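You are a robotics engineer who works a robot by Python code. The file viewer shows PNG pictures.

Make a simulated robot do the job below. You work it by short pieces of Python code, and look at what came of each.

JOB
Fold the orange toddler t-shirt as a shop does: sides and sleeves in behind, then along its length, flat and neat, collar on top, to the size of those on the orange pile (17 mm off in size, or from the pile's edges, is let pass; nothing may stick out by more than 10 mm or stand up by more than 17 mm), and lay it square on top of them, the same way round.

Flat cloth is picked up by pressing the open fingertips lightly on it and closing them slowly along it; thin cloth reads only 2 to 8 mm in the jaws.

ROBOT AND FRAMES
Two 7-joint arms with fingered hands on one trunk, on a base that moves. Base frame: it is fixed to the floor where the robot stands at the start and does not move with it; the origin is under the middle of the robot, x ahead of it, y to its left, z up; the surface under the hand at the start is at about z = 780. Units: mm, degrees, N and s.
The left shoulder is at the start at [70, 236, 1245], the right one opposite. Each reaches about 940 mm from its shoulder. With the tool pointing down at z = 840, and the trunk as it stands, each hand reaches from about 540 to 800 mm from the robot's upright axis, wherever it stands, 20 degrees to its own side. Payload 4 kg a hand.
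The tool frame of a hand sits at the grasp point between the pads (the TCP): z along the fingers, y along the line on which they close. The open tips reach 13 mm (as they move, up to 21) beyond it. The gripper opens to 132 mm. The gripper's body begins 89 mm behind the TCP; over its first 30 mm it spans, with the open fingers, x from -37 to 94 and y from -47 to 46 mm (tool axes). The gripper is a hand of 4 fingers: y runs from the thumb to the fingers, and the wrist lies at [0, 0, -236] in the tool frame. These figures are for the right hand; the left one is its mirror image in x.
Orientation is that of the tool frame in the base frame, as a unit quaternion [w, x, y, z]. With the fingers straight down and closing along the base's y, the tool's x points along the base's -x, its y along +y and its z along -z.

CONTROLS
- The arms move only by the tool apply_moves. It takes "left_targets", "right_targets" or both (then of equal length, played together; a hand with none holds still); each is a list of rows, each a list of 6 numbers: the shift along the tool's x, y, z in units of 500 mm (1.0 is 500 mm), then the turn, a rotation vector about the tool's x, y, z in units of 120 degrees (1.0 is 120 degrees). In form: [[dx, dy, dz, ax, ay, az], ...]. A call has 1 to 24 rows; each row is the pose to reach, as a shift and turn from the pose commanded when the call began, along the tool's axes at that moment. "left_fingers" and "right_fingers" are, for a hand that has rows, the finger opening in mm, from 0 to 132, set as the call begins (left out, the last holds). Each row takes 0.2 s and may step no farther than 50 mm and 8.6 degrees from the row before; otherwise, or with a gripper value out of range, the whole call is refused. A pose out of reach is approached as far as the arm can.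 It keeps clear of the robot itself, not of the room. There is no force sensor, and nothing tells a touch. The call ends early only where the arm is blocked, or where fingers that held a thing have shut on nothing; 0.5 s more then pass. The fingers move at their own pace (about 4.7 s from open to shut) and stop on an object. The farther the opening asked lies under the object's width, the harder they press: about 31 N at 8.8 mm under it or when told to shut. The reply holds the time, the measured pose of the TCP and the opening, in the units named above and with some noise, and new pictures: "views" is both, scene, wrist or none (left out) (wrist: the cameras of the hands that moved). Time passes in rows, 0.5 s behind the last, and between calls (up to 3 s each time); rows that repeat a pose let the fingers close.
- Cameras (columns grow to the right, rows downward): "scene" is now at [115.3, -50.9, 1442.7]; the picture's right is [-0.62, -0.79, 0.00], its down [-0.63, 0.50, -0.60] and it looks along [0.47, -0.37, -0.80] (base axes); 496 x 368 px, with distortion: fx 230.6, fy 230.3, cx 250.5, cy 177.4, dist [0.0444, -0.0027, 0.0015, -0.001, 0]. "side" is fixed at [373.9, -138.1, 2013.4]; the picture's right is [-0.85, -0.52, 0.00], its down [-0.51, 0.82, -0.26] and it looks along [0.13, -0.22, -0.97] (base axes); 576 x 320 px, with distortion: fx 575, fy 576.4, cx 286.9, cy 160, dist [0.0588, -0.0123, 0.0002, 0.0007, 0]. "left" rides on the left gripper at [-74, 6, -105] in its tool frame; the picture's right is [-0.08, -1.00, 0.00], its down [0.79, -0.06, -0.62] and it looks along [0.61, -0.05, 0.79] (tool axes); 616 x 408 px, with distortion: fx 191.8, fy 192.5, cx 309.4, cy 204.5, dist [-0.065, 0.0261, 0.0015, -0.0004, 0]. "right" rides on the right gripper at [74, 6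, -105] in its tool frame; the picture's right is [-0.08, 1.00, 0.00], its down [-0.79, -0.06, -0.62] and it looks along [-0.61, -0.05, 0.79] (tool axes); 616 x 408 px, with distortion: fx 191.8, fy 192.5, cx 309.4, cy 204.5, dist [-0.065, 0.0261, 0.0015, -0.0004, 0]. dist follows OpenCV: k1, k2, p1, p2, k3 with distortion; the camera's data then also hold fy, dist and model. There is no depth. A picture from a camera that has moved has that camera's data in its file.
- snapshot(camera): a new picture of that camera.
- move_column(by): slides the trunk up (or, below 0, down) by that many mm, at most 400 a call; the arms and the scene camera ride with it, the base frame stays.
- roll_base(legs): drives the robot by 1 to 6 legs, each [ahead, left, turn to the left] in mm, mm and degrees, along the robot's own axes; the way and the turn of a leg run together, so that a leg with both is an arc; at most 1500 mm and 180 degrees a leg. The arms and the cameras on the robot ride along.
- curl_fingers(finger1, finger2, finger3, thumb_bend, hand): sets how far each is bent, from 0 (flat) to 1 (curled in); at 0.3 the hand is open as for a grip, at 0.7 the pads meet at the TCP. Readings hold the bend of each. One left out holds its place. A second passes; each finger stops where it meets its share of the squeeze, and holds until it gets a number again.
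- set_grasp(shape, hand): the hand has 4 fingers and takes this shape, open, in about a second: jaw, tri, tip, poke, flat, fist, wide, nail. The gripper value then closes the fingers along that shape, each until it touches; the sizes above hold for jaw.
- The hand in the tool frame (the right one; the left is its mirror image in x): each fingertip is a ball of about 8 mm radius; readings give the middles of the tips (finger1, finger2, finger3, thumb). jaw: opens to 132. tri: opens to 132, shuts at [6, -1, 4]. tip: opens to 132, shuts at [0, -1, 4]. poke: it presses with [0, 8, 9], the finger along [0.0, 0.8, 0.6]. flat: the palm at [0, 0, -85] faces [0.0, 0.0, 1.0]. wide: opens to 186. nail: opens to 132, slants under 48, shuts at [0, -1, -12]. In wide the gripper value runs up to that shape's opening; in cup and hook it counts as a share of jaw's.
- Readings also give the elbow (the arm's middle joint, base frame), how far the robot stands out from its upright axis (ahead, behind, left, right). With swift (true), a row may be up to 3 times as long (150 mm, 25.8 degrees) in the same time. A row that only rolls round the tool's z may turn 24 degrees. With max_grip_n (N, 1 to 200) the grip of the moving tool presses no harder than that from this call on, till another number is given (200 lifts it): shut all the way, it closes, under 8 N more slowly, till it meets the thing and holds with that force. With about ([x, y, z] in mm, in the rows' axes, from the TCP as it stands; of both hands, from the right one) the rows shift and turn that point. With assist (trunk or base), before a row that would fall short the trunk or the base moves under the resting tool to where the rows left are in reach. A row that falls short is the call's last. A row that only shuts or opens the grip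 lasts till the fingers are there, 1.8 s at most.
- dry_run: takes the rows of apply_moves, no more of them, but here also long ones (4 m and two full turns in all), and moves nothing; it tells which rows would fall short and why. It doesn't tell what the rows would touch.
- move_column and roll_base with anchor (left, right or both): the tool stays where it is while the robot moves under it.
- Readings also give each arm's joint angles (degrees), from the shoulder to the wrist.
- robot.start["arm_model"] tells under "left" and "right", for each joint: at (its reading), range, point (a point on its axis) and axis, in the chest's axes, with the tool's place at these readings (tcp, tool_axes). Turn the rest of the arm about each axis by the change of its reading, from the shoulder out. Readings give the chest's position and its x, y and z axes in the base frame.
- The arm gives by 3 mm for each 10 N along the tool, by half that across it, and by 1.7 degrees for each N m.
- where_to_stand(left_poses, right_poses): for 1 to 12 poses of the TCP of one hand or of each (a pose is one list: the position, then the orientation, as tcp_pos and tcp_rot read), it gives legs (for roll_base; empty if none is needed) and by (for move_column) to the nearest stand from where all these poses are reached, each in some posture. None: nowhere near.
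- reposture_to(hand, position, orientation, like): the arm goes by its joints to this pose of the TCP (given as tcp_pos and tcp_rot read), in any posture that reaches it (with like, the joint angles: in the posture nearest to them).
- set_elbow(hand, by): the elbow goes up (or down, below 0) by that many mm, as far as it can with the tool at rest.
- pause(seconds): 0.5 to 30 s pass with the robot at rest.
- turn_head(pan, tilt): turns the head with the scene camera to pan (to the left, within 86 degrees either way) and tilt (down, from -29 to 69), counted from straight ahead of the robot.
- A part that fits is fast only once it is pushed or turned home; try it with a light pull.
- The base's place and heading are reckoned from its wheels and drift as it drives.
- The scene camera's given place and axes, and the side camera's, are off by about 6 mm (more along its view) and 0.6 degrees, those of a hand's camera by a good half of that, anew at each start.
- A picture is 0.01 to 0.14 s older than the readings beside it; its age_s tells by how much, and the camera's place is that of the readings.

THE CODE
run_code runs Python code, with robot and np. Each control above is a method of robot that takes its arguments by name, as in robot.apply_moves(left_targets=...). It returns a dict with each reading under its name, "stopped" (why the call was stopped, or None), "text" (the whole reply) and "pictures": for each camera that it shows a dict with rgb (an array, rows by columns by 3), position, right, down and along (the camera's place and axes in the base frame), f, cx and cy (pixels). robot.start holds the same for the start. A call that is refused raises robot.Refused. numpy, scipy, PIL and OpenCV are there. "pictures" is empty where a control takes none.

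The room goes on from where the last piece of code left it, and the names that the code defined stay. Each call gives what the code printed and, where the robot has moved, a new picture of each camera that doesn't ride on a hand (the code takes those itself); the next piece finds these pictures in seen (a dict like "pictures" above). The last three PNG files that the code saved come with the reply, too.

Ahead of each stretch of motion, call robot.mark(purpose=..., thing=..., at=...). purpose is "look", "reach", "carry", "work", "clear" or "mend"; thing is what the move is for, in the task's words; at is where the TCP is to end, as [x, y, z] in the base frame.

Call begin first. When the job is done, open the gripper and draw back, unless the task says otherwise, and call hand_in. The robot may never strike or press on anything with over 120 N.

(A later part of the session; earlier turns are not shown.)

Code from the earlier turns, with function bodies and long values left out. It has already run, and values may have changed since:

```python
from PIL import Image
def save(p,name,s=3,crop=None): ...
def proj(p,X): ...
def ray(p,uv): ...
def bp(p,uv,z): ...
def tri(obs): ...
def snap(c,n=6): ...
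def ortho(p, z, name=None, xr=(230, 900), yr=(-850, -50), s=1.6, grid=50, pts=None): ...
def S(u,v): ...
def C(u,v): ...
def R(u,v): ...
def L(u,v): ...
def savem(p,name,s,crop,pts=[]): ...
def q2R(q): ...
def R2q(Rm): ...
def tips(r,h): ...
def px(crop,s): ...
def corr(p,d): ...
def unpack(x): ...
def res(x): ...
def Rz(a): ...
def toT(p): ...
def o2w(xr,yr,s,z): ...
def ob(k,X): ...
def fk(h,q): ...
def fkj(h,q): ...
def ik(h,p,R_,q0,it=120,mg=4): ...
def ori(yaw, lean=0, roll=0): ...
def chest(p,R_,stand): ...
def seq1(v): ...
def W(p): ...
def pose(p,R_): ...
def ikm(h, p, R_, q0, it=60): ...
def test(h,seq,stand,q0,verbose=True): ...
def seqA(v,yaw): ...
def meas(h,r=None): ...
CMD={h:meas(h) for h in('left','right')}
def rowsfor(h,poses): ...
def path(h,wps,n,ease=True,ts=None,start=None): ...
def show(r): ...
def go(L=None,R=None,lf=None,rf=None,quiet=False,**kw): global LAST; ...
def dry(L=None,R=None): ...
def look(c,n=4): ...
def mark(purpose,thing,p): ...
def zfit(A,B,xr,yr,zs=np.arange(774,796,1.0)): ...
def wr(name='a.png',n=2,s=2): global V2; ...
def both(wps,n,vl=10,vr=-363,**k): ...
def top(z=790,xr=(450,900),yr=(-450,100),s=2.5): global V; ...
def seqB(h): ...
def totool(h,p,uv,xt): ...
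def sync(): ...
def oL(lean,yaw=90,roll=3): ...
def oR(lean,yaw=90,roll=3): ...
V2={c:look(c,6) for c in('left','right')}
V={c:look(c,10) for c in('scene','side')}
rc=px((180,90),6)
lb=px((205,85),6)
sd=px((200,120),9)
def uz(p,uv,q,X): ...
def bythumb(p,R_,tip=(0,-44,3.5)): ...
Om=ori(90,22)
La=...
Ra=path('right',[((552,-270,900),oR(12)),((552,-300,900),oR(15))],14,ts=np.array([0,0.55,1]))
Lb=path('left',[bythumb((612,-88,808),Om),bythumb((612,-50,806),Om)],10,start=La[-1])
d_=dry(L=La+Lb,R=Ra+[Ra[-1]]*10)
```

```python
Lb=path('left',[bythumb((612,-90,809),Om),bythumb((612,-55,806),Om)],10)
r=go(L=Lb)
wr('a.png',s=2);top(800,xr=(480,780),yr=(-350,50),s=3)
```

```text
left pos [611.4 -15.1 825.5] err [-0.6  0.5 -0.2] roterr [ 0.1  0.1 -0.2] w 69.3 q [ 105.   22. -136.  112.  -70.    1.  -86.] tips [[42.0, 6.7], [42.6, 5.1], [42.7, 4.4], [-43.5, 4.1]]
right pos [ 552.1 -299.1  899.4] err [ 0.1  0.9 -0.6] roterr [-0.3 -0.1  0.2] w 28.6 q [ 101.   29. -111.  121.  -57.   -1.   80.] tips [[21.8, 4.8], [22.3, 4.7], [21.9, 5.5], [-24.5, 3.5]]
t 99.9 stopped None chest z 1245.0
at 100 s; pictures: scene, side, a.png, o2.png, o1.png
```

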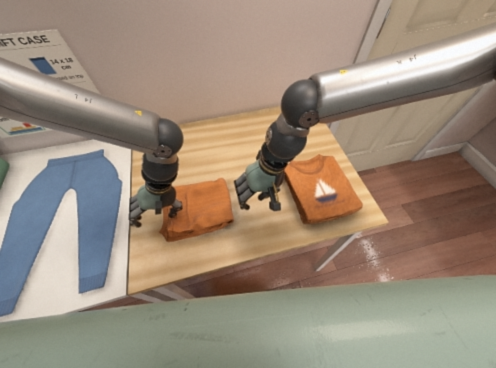

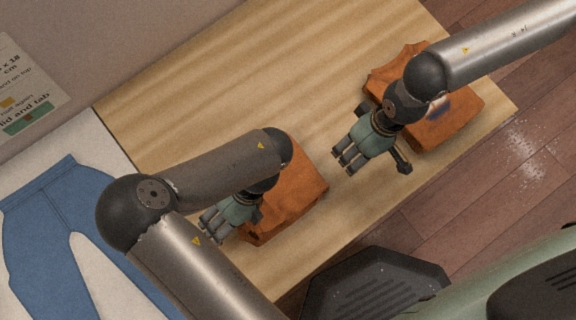

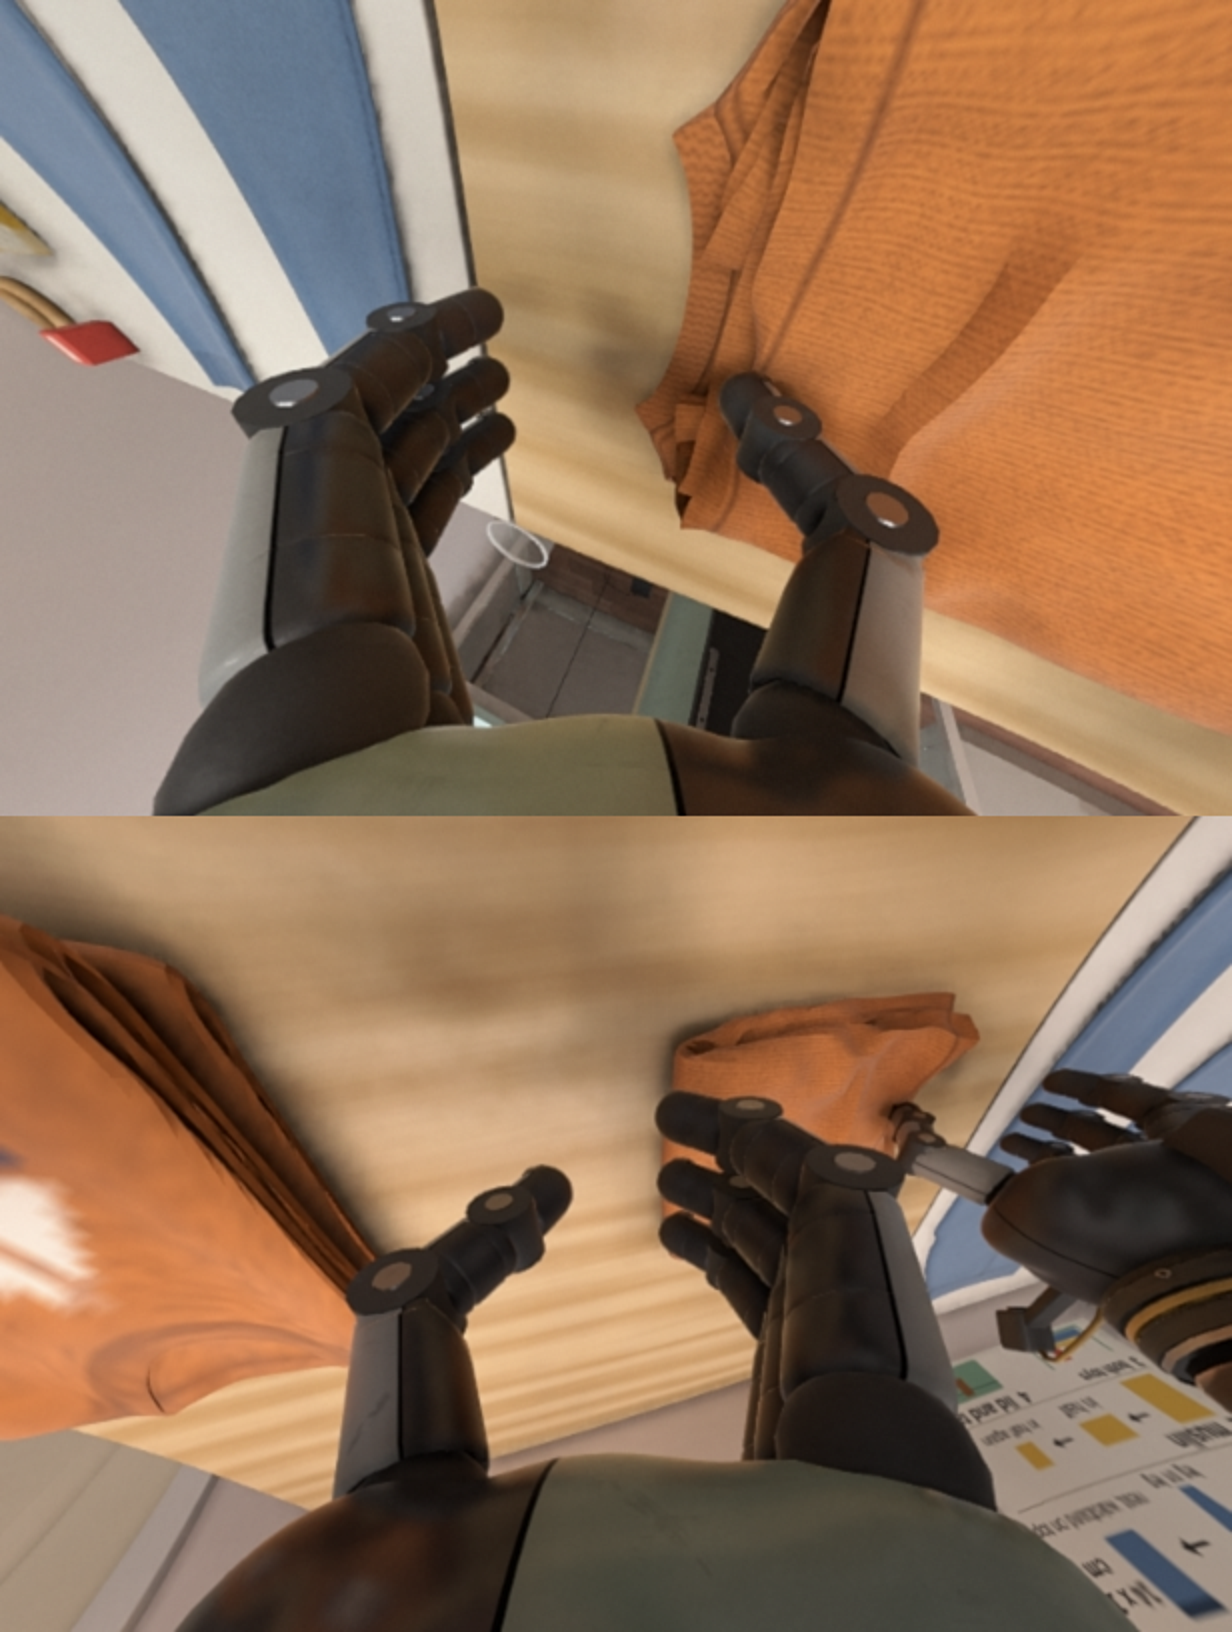

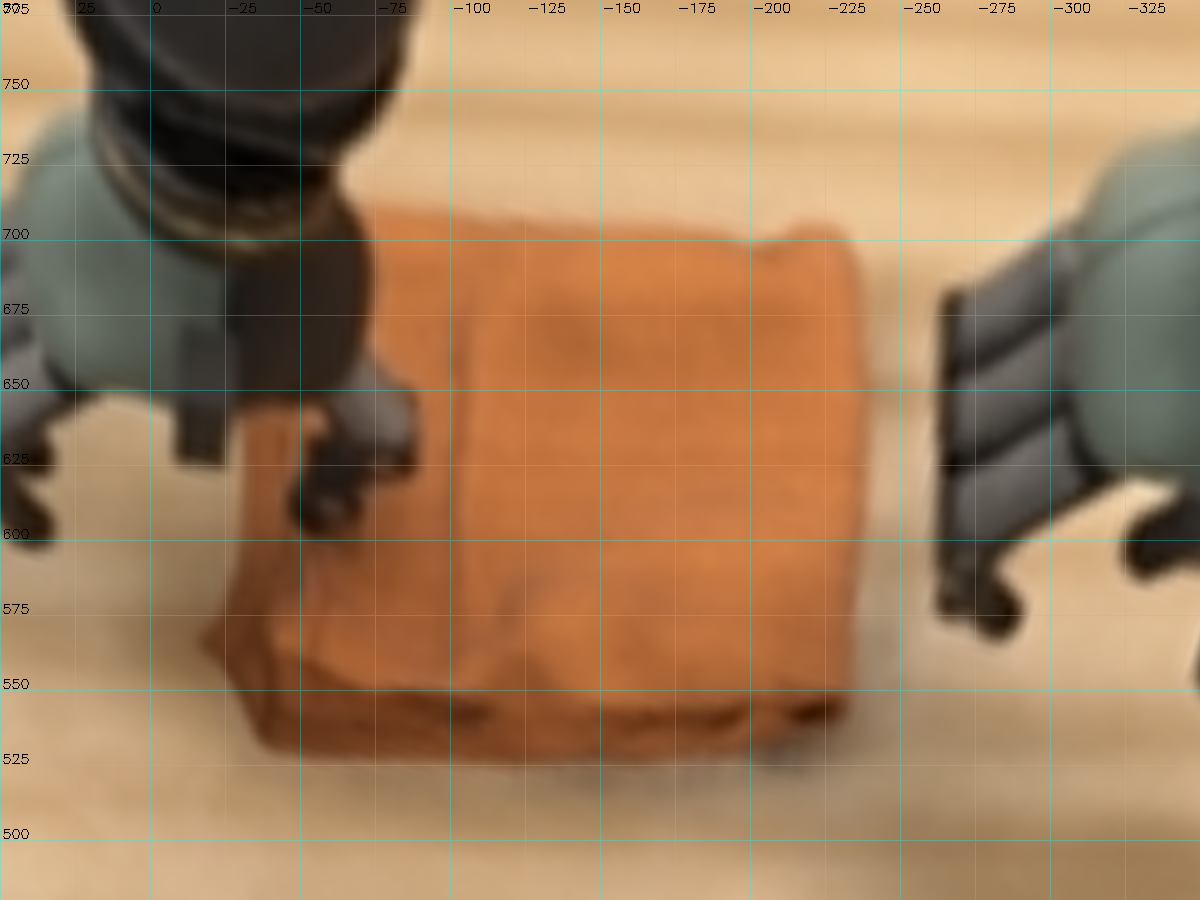

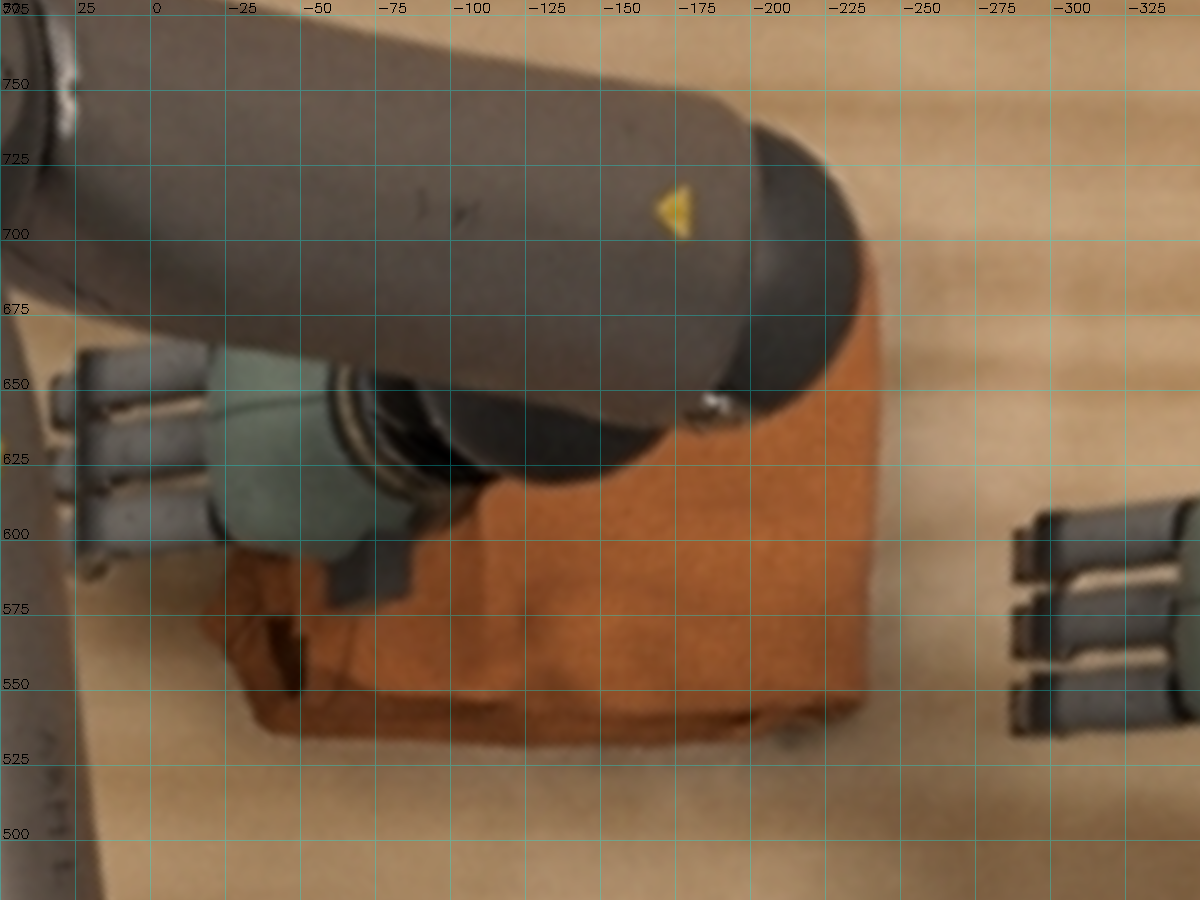

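```python
mark('reach','folded orange t-shirt: its folded end',(620,-228,802))
p0=CMD['left'][0]
Lp=path('left',[(p0+[2,-2,40],ori(90,20)),((665,-130,895),oL(12)),((684,-228,865),oL(6))],16,ts=np.array([0,0.22,0.6,1]))
Rp=path('right',[((556,-230,865),oR(6))],16)
ch=[(-228,803,6),(-222,810,-22),(-212,808,-12),(-200,950,-5),(-230,1080,0)]
d_=dry(L=Lp+[((683,v,z),oL(a_)) for v,z,a_ in ch],R=Rp+[((557,v,z),oR(a_)) for v,z,a_ in ch])
if 'every row is in reach' in d_['text']:
    r=go(L=Lp,R=Rp,lf=40,rf=40)
    wr('a.png',n=4,s=2)
    A=ortho(V2['left'],800,None,xr=(500,750),yr=(-300,0),s=2.5,grid=25);B=ortho(V2['right'],800,None,xr=(500,750),yr=(-300,0),s=2.5,grid=25)
    Image.fromarray(np.hstack([A,B])).save('o3.png')
    V={c:look(c,6) for c in('scene','side')}
    A=ortho(V['scene'],800,None,xr=(500,750),yr=(-300,0),s=2.5,grid=25);B=ortho(V['side'],800,None,xr=(500,750),yr=(-300,0),s=2.5,grid=25)
    Image.fromarray(np.hstack([A,B])).save('o1.png')
```

```text
every row is in reach
left fingertips at the last pose, as now bent (base frame): [[593.0, -424.0, 1073.0], [572.0, -415.0, 1075.0], [551.0, -407.0, 1076.0], [541.0, -497.0, 1076.0]]
right fingertips at the last pose, as now bent (base frame): [[426.0, -382.0, 1074.0], [447.0, -390.0, 1075.0], [469.0, -399.0, 1075.0], [431.0, -433.0, 1077.0]]
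left pos [ 683.6 -227.4  864.9] err [-0.4  0.6 -0.1] roterr [ 0.1 -0.1 -0. ] w 39.6 q [ 103.    6. -124.   84.  -65.   19.  -93.] tips [[28.3, 5.0], [28.6, 5.4], [27.6, 5.3], [-29.2, 4.7]]
right pos [ 555.8 -228.6  864.5] err [-0.2  1.4 -0.5] roterr [ 0.3 -0.1  0.1] w 40.0 q [  98.    9. -112.  111.  -62.   -3.   90.] tips [[27.8, 5.2], [27.5, 5.2], [27.8, 5.9], [-28.8, 2.9]]
t 103.4 stopped None chest z 1245.3
at 103 s; pictures: scene, side, a.png, o3.png, o1.png
```

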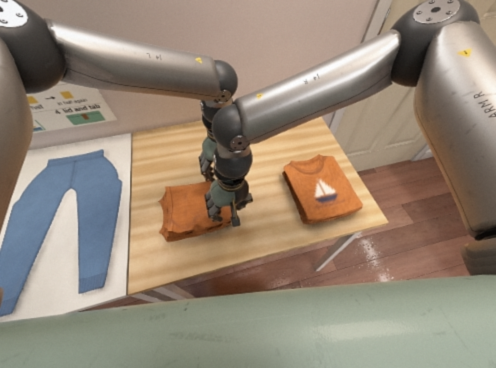

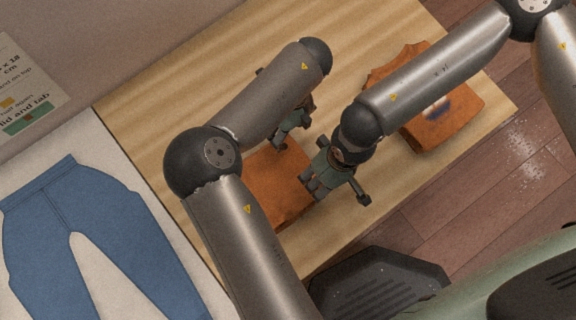

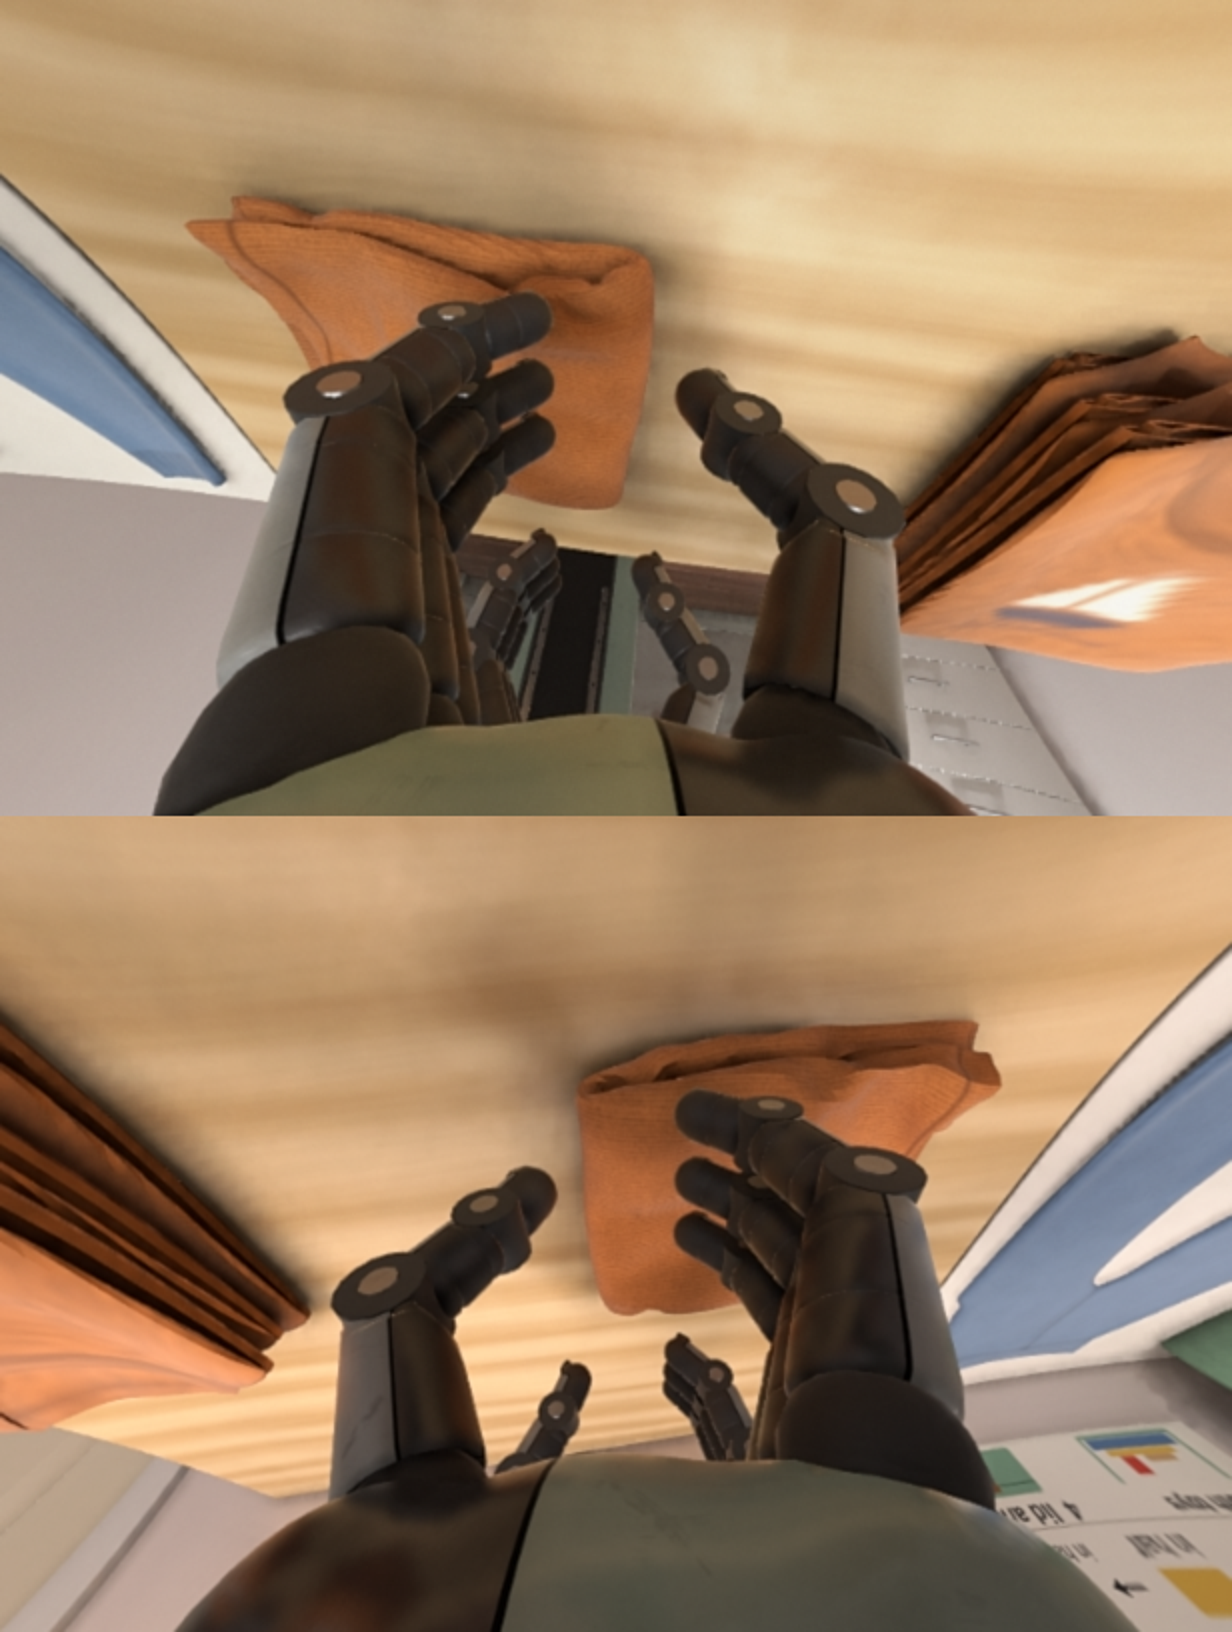

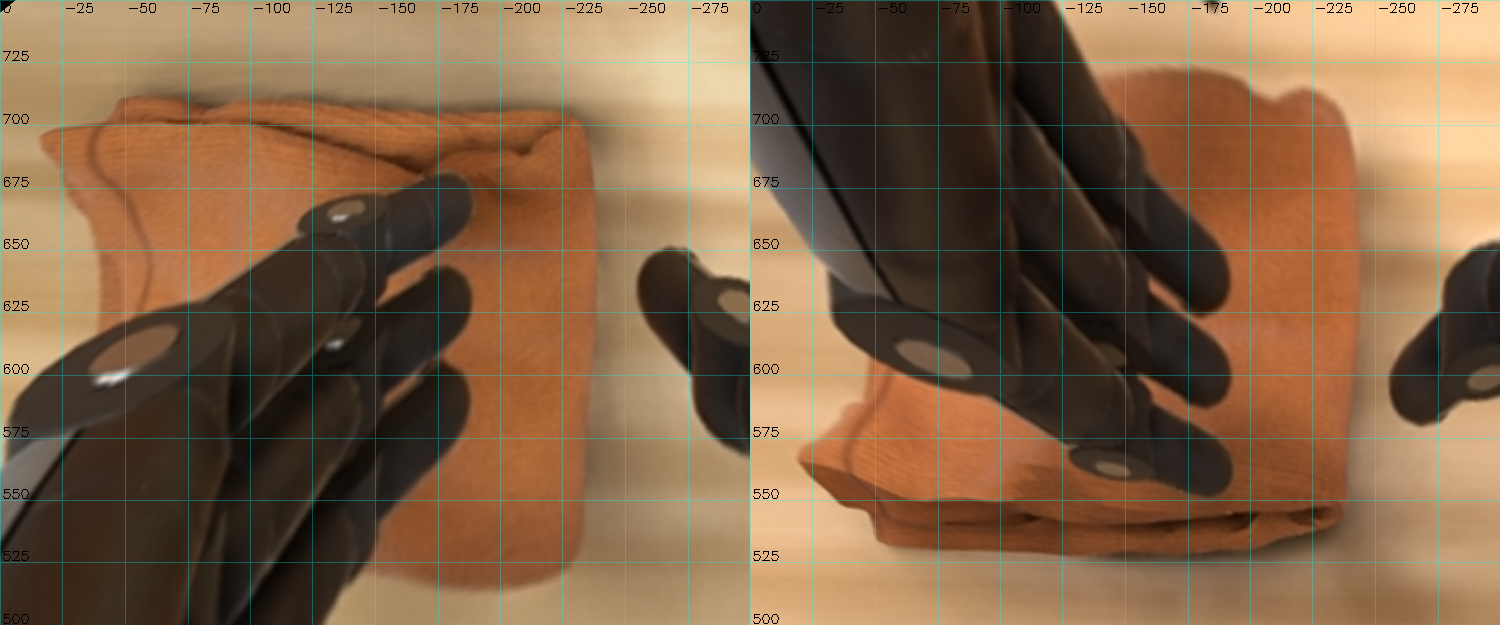

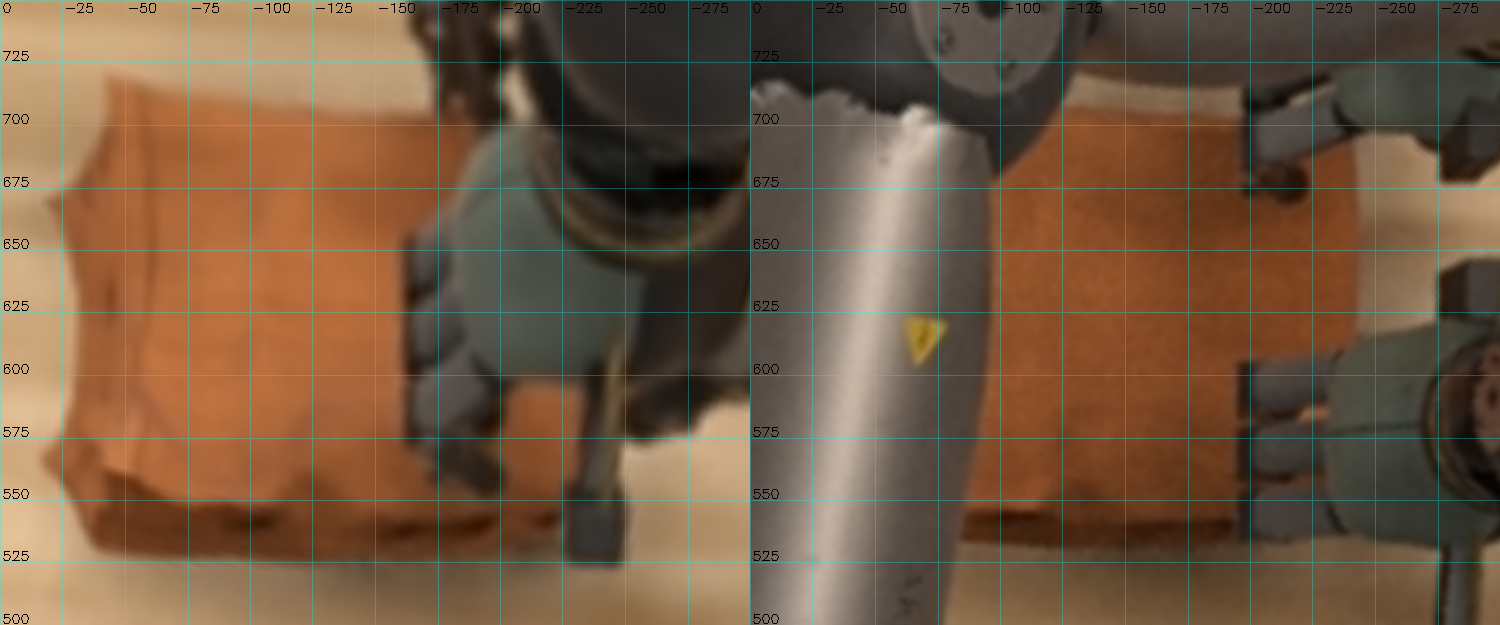

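```python
def byfing(p,R_,w): return (np.array(p,float)-R_@np.array([0,w/2+7.7,5.3]),R_)
FL=np.array([682,-201,798.0]);FR=np.array([556,-205,799.5])
Lp=path('left',[byfing(FL,oL(8),35)],8);Rp=path('right',[byfing(FR,oR(8),35)],8)
print('thumbs',Lp[-1][0]+Lp[-1][1]@[0,-26.5,3.7],Rp[-1][0]+Rp[-1][1]@[0,-26.5,3.2])
d_=dry(L=Lp,R=Rp)
if 'every row is in reach' in d_['text']:
    r=go(L=Lp,R=Rp,lf=35,rf=35)
    wr('a.png',n=3,s=2)
```

```text
thumbs [ 682.08373753 -252.41923094  792.38700819] [ 555.89009449 -256.48872213  794.38146366]
every row is in reach
left fingertips at the last pose, as now bent (base frame): [[589.0, -434.0, 798.0], [568.0, -426.0, 799.0], [546.0, -418.0, 800.0], [548.0, -479.0, 792.0]]
right fingertips at the last pose, as now bent (base frame): [[427.0, -377.0, 799.0], [449.0, -385.0, 800.0], [470.0, -393.0, 801.0], [429.0, -438.0, 794.0]]
left pos [ 682.4 -226.2  801. ] err [0.1 0.5 1.3] roterr [-0.1 -0.2  0. ] w 36.7 q [  96.    2. -127.   78.  -63.   16.  -94.] tips [[25.2, 4.0], [25.2, 5.1], [24.6, 5.4], [-26.4, 3.7]]
right pos [ 555.5 -229.7  802. ] err [-0.2  1.   0.8] roterr [-0.3 -0.4  0.1] w 35.5 q [  92.    9. -117.  106.  -56.   -9.   85.] tips [[24.5, 4.2], [25.8, 5.2], [24.6, 4.8], [-26.9, 2.8]]
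t 105.4 stopped None chest z 1244.7
at 106 s; pictures: scene, side, a.png
```

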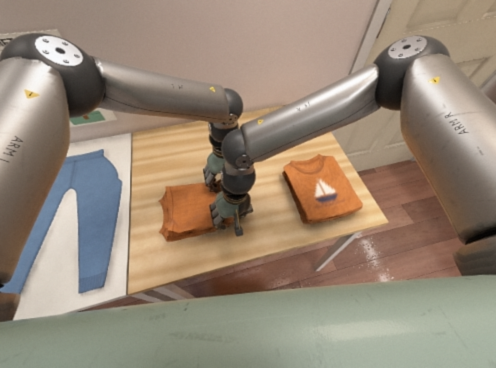

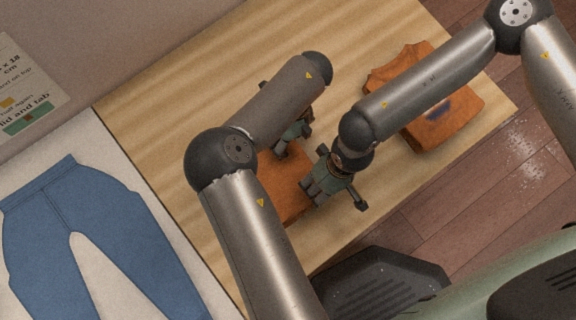

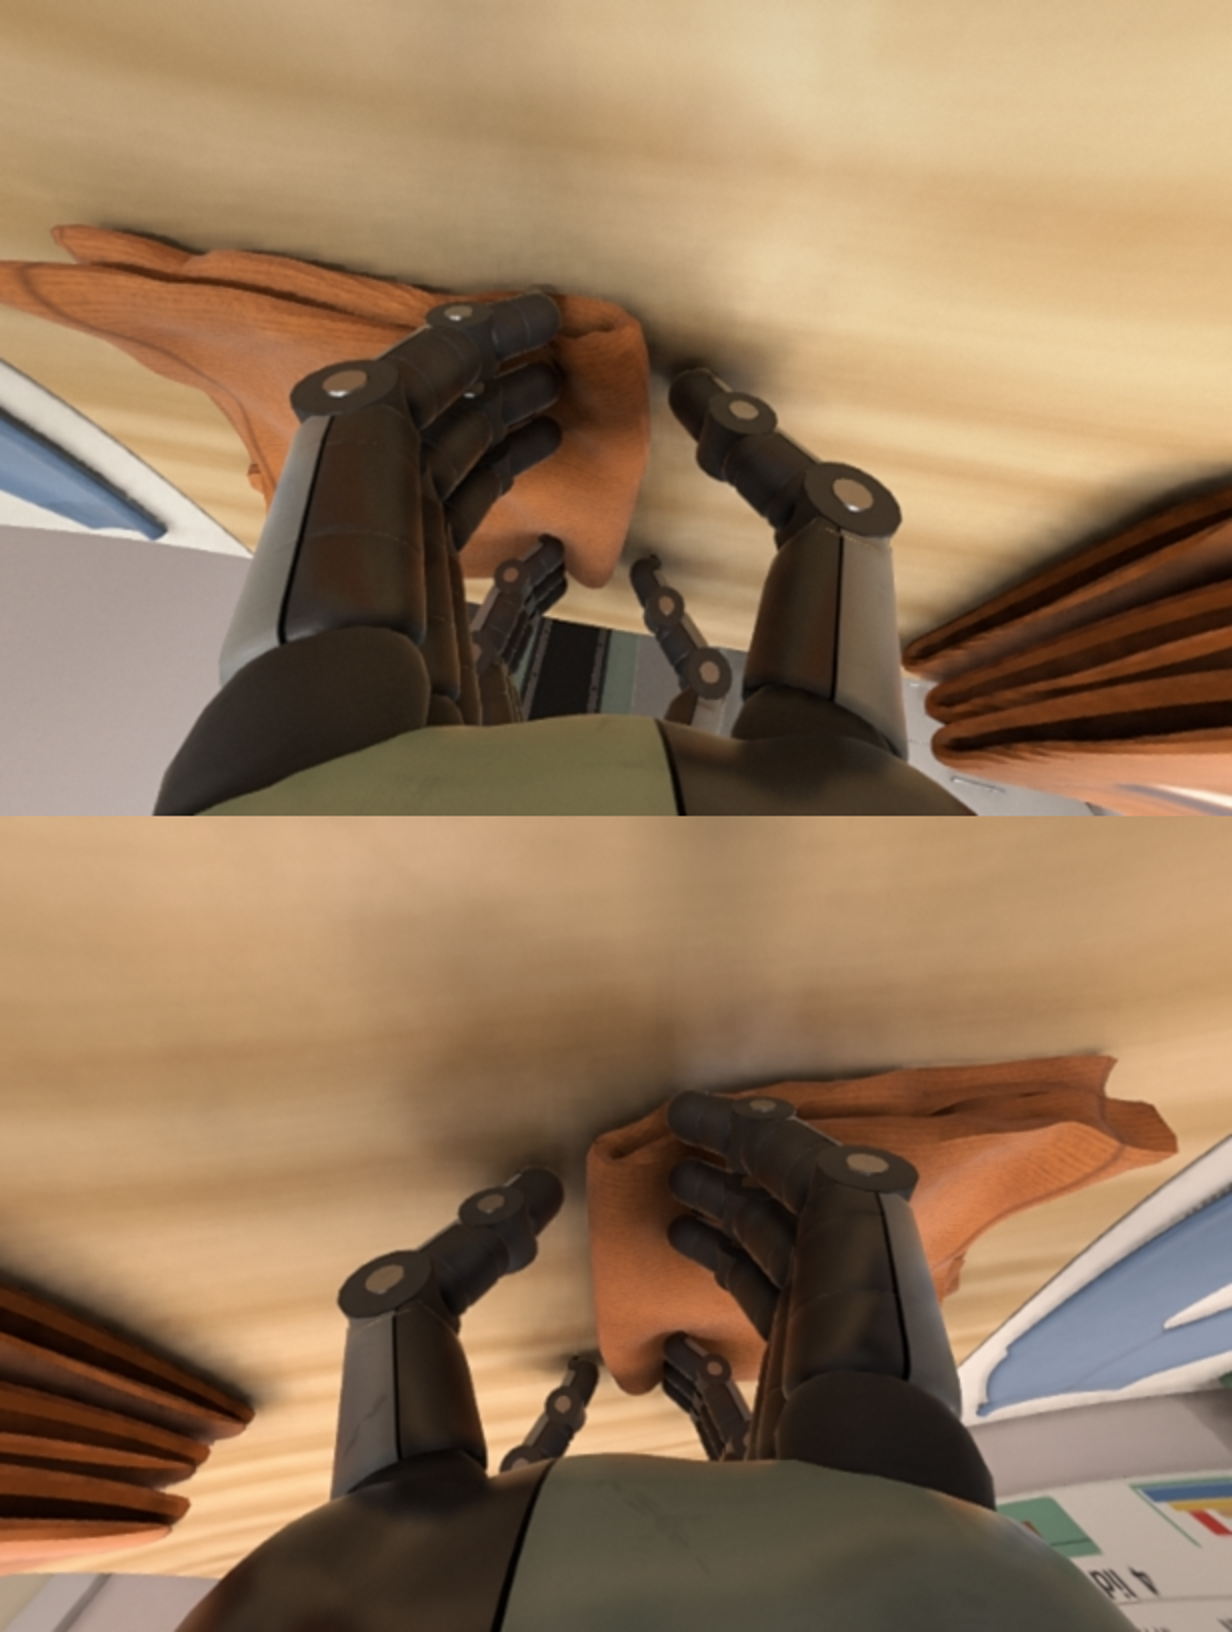

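```python
ws=[30,25,21];ls=[8.5,9.5,10]
r=go(L=[byfing(FL,oL(a_),w_) for w_,a_ in zip(ws,ls)],R=[byfing(FR,oR(a_),w_) for w_,a_ in zip(ws,ls)],lf=21,rf=21)
wr('a.png',n=3,s=2)
A=V2['left']['rgb'][120:320,240:400];B=V2['right']['rgb'][120:320,220:380]
save(np.hstack([A,B]),'b.png',5)
```

```text
left pos [ 682.4 -219.1  801.4] err [0.1 0.7 1.3] roterr [-0.2  0.1  0.1] w 17.8 q [  94.    2. -126.   76.  -66.   15.  -96.] tips [[11.5, 2.8], [14.9, 4.7], [11.8, 2.8], [-9.0, -0.9]]
right pos [ 555.6 -222.1  801.9] err [-0.2  1.8  0.3] roterr [-0.   0.1  0. ] w 19.3 q [  91.   10. -117.  106.  -54.   -9.   84.] tips [[11.4, 3.4], [15.3, 3.0], [13.9, 3.0], [-9.8, -1.2]]
t 106.7 stopped None chest z 1247.2
at 107 s; pictures: scene, side, a.png, b.png
```

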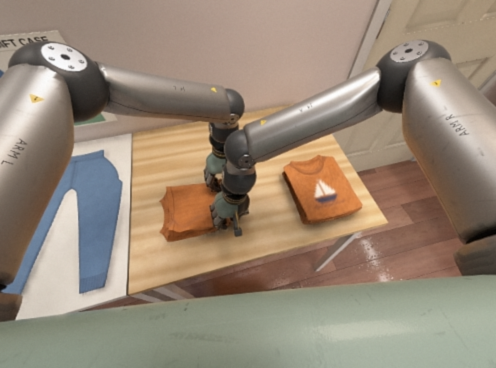

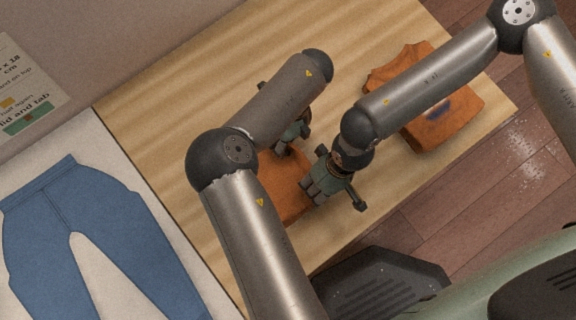

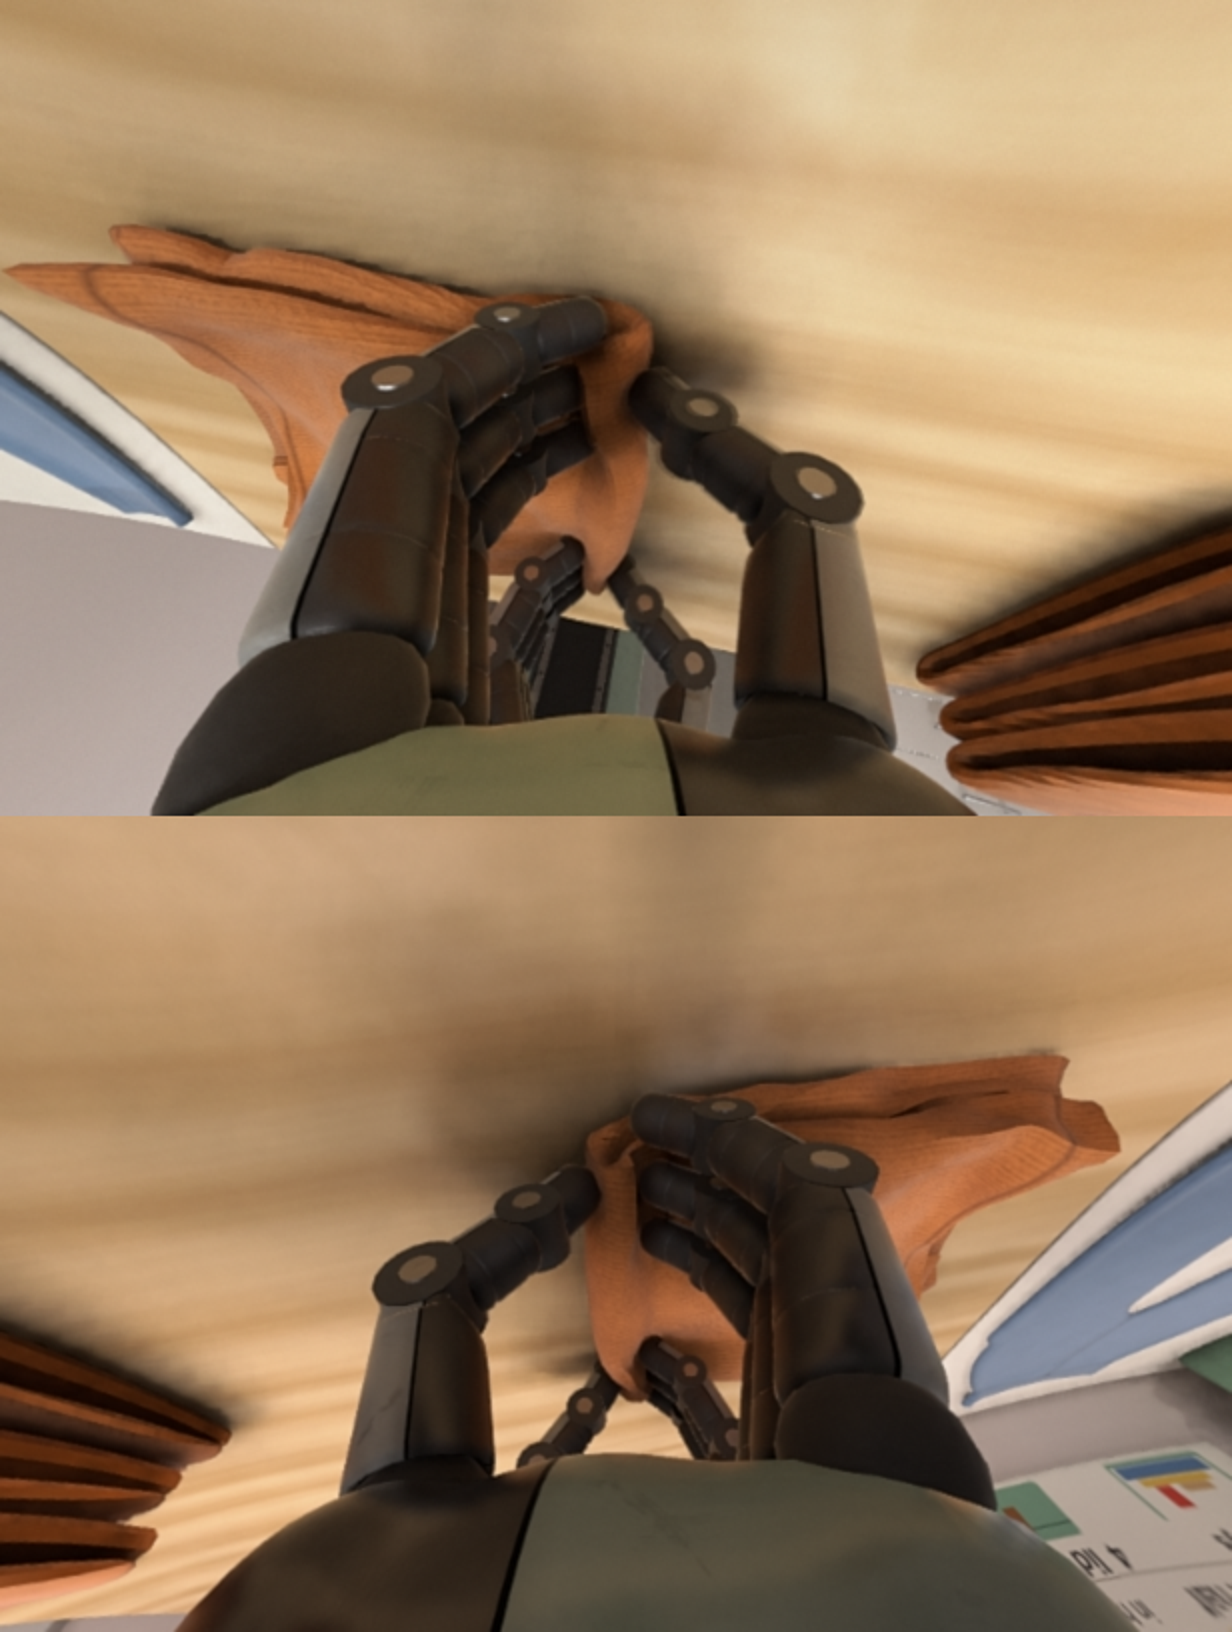

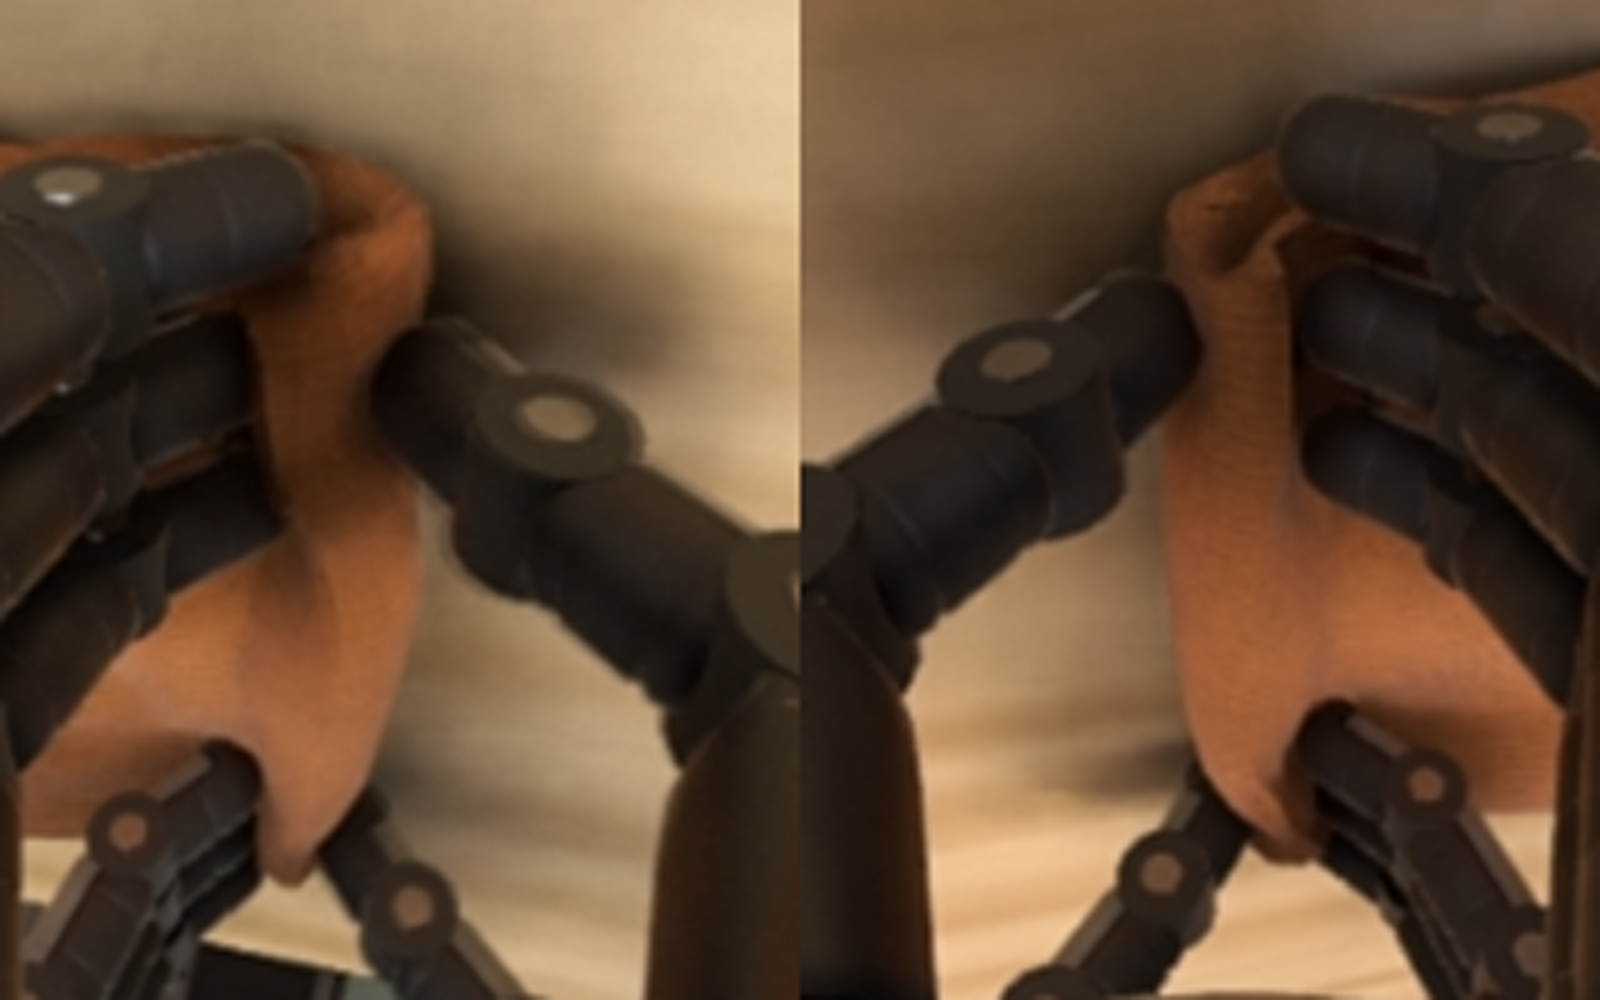

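```python
pl=CMD['left'][0];pr=CMD['right'][0]
r=go(L=path('left',[(pl+[0,2,1.5],oL(3))],5),R=path('right',[(pr+[0,2,1.5],oR(3))],5),lf=0,rf=0,max_grip_n=20)
wr('b.png',n=2,s=1.5)
mark('carry','folded orange t-shirt to the pile',(475,-518,870))
Lp=path('left',[((682,-214,835),oL(0)),((682,-205,900),oL(0))],7);Rp=path('right',[((556,-217,836),oR(0)),((556,-208,901),oR(0))],7)
r=go(L=Lp,R=Rp)
wr('a.png',n=3,s=2)
```

```text
left pos [ 682.  -216.9  803. ] err [-0.3  0.9  1.4] roterr [ 0.2 -0.1 -0.1] w 10.1 q [  95.    9. -124.   82.  -61.   11.  -96.] tips [[7.3, 3.1], [12.4, 4.2], [8.3, 3.8], [-9.4, 0.9]]
right pos [ 555.2 -219.7  804. ] err [-0.5  2.1  0.9] roterr [ 0.3 -0.1  0. ] w 8.5 q [  92.    3. -116.  103.  -60.   -7.   88.] tips [[3.5, 0.9], [15.7, 4.8], [8.7, 4.3], [-6.6, 0.0]]
t 108.8 stopped None chest z 1247.0
left pos [ 681.5 -204.1  899.9] err [-0.5  0.9 -0.1] roterr [-0.1  0.2 -0.2] w 9.5 q [ 105.   17. -118.   93.  -66.   16.  -95.] tips [[7.3, 3.1], [12.4, 4.2], [6.5, 3.6], [-9.4, 0.9]]
right pos [ 555.4 -207.4  900.6] err [-0.6  0.6 -0.4] roterr [-0.2  0.1  0.1] w 4.1 q [ 102.    1. -108.  107.  -70.    4.   95.] tips [[-0.1, 2.2], [15.4, 5.7], [7.0, 3.1], [-5.5, 1.8]]
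t 111.8 stopped None chest z 1245.0
at 112 s; pictures: scene, side, b.png, a.png
```

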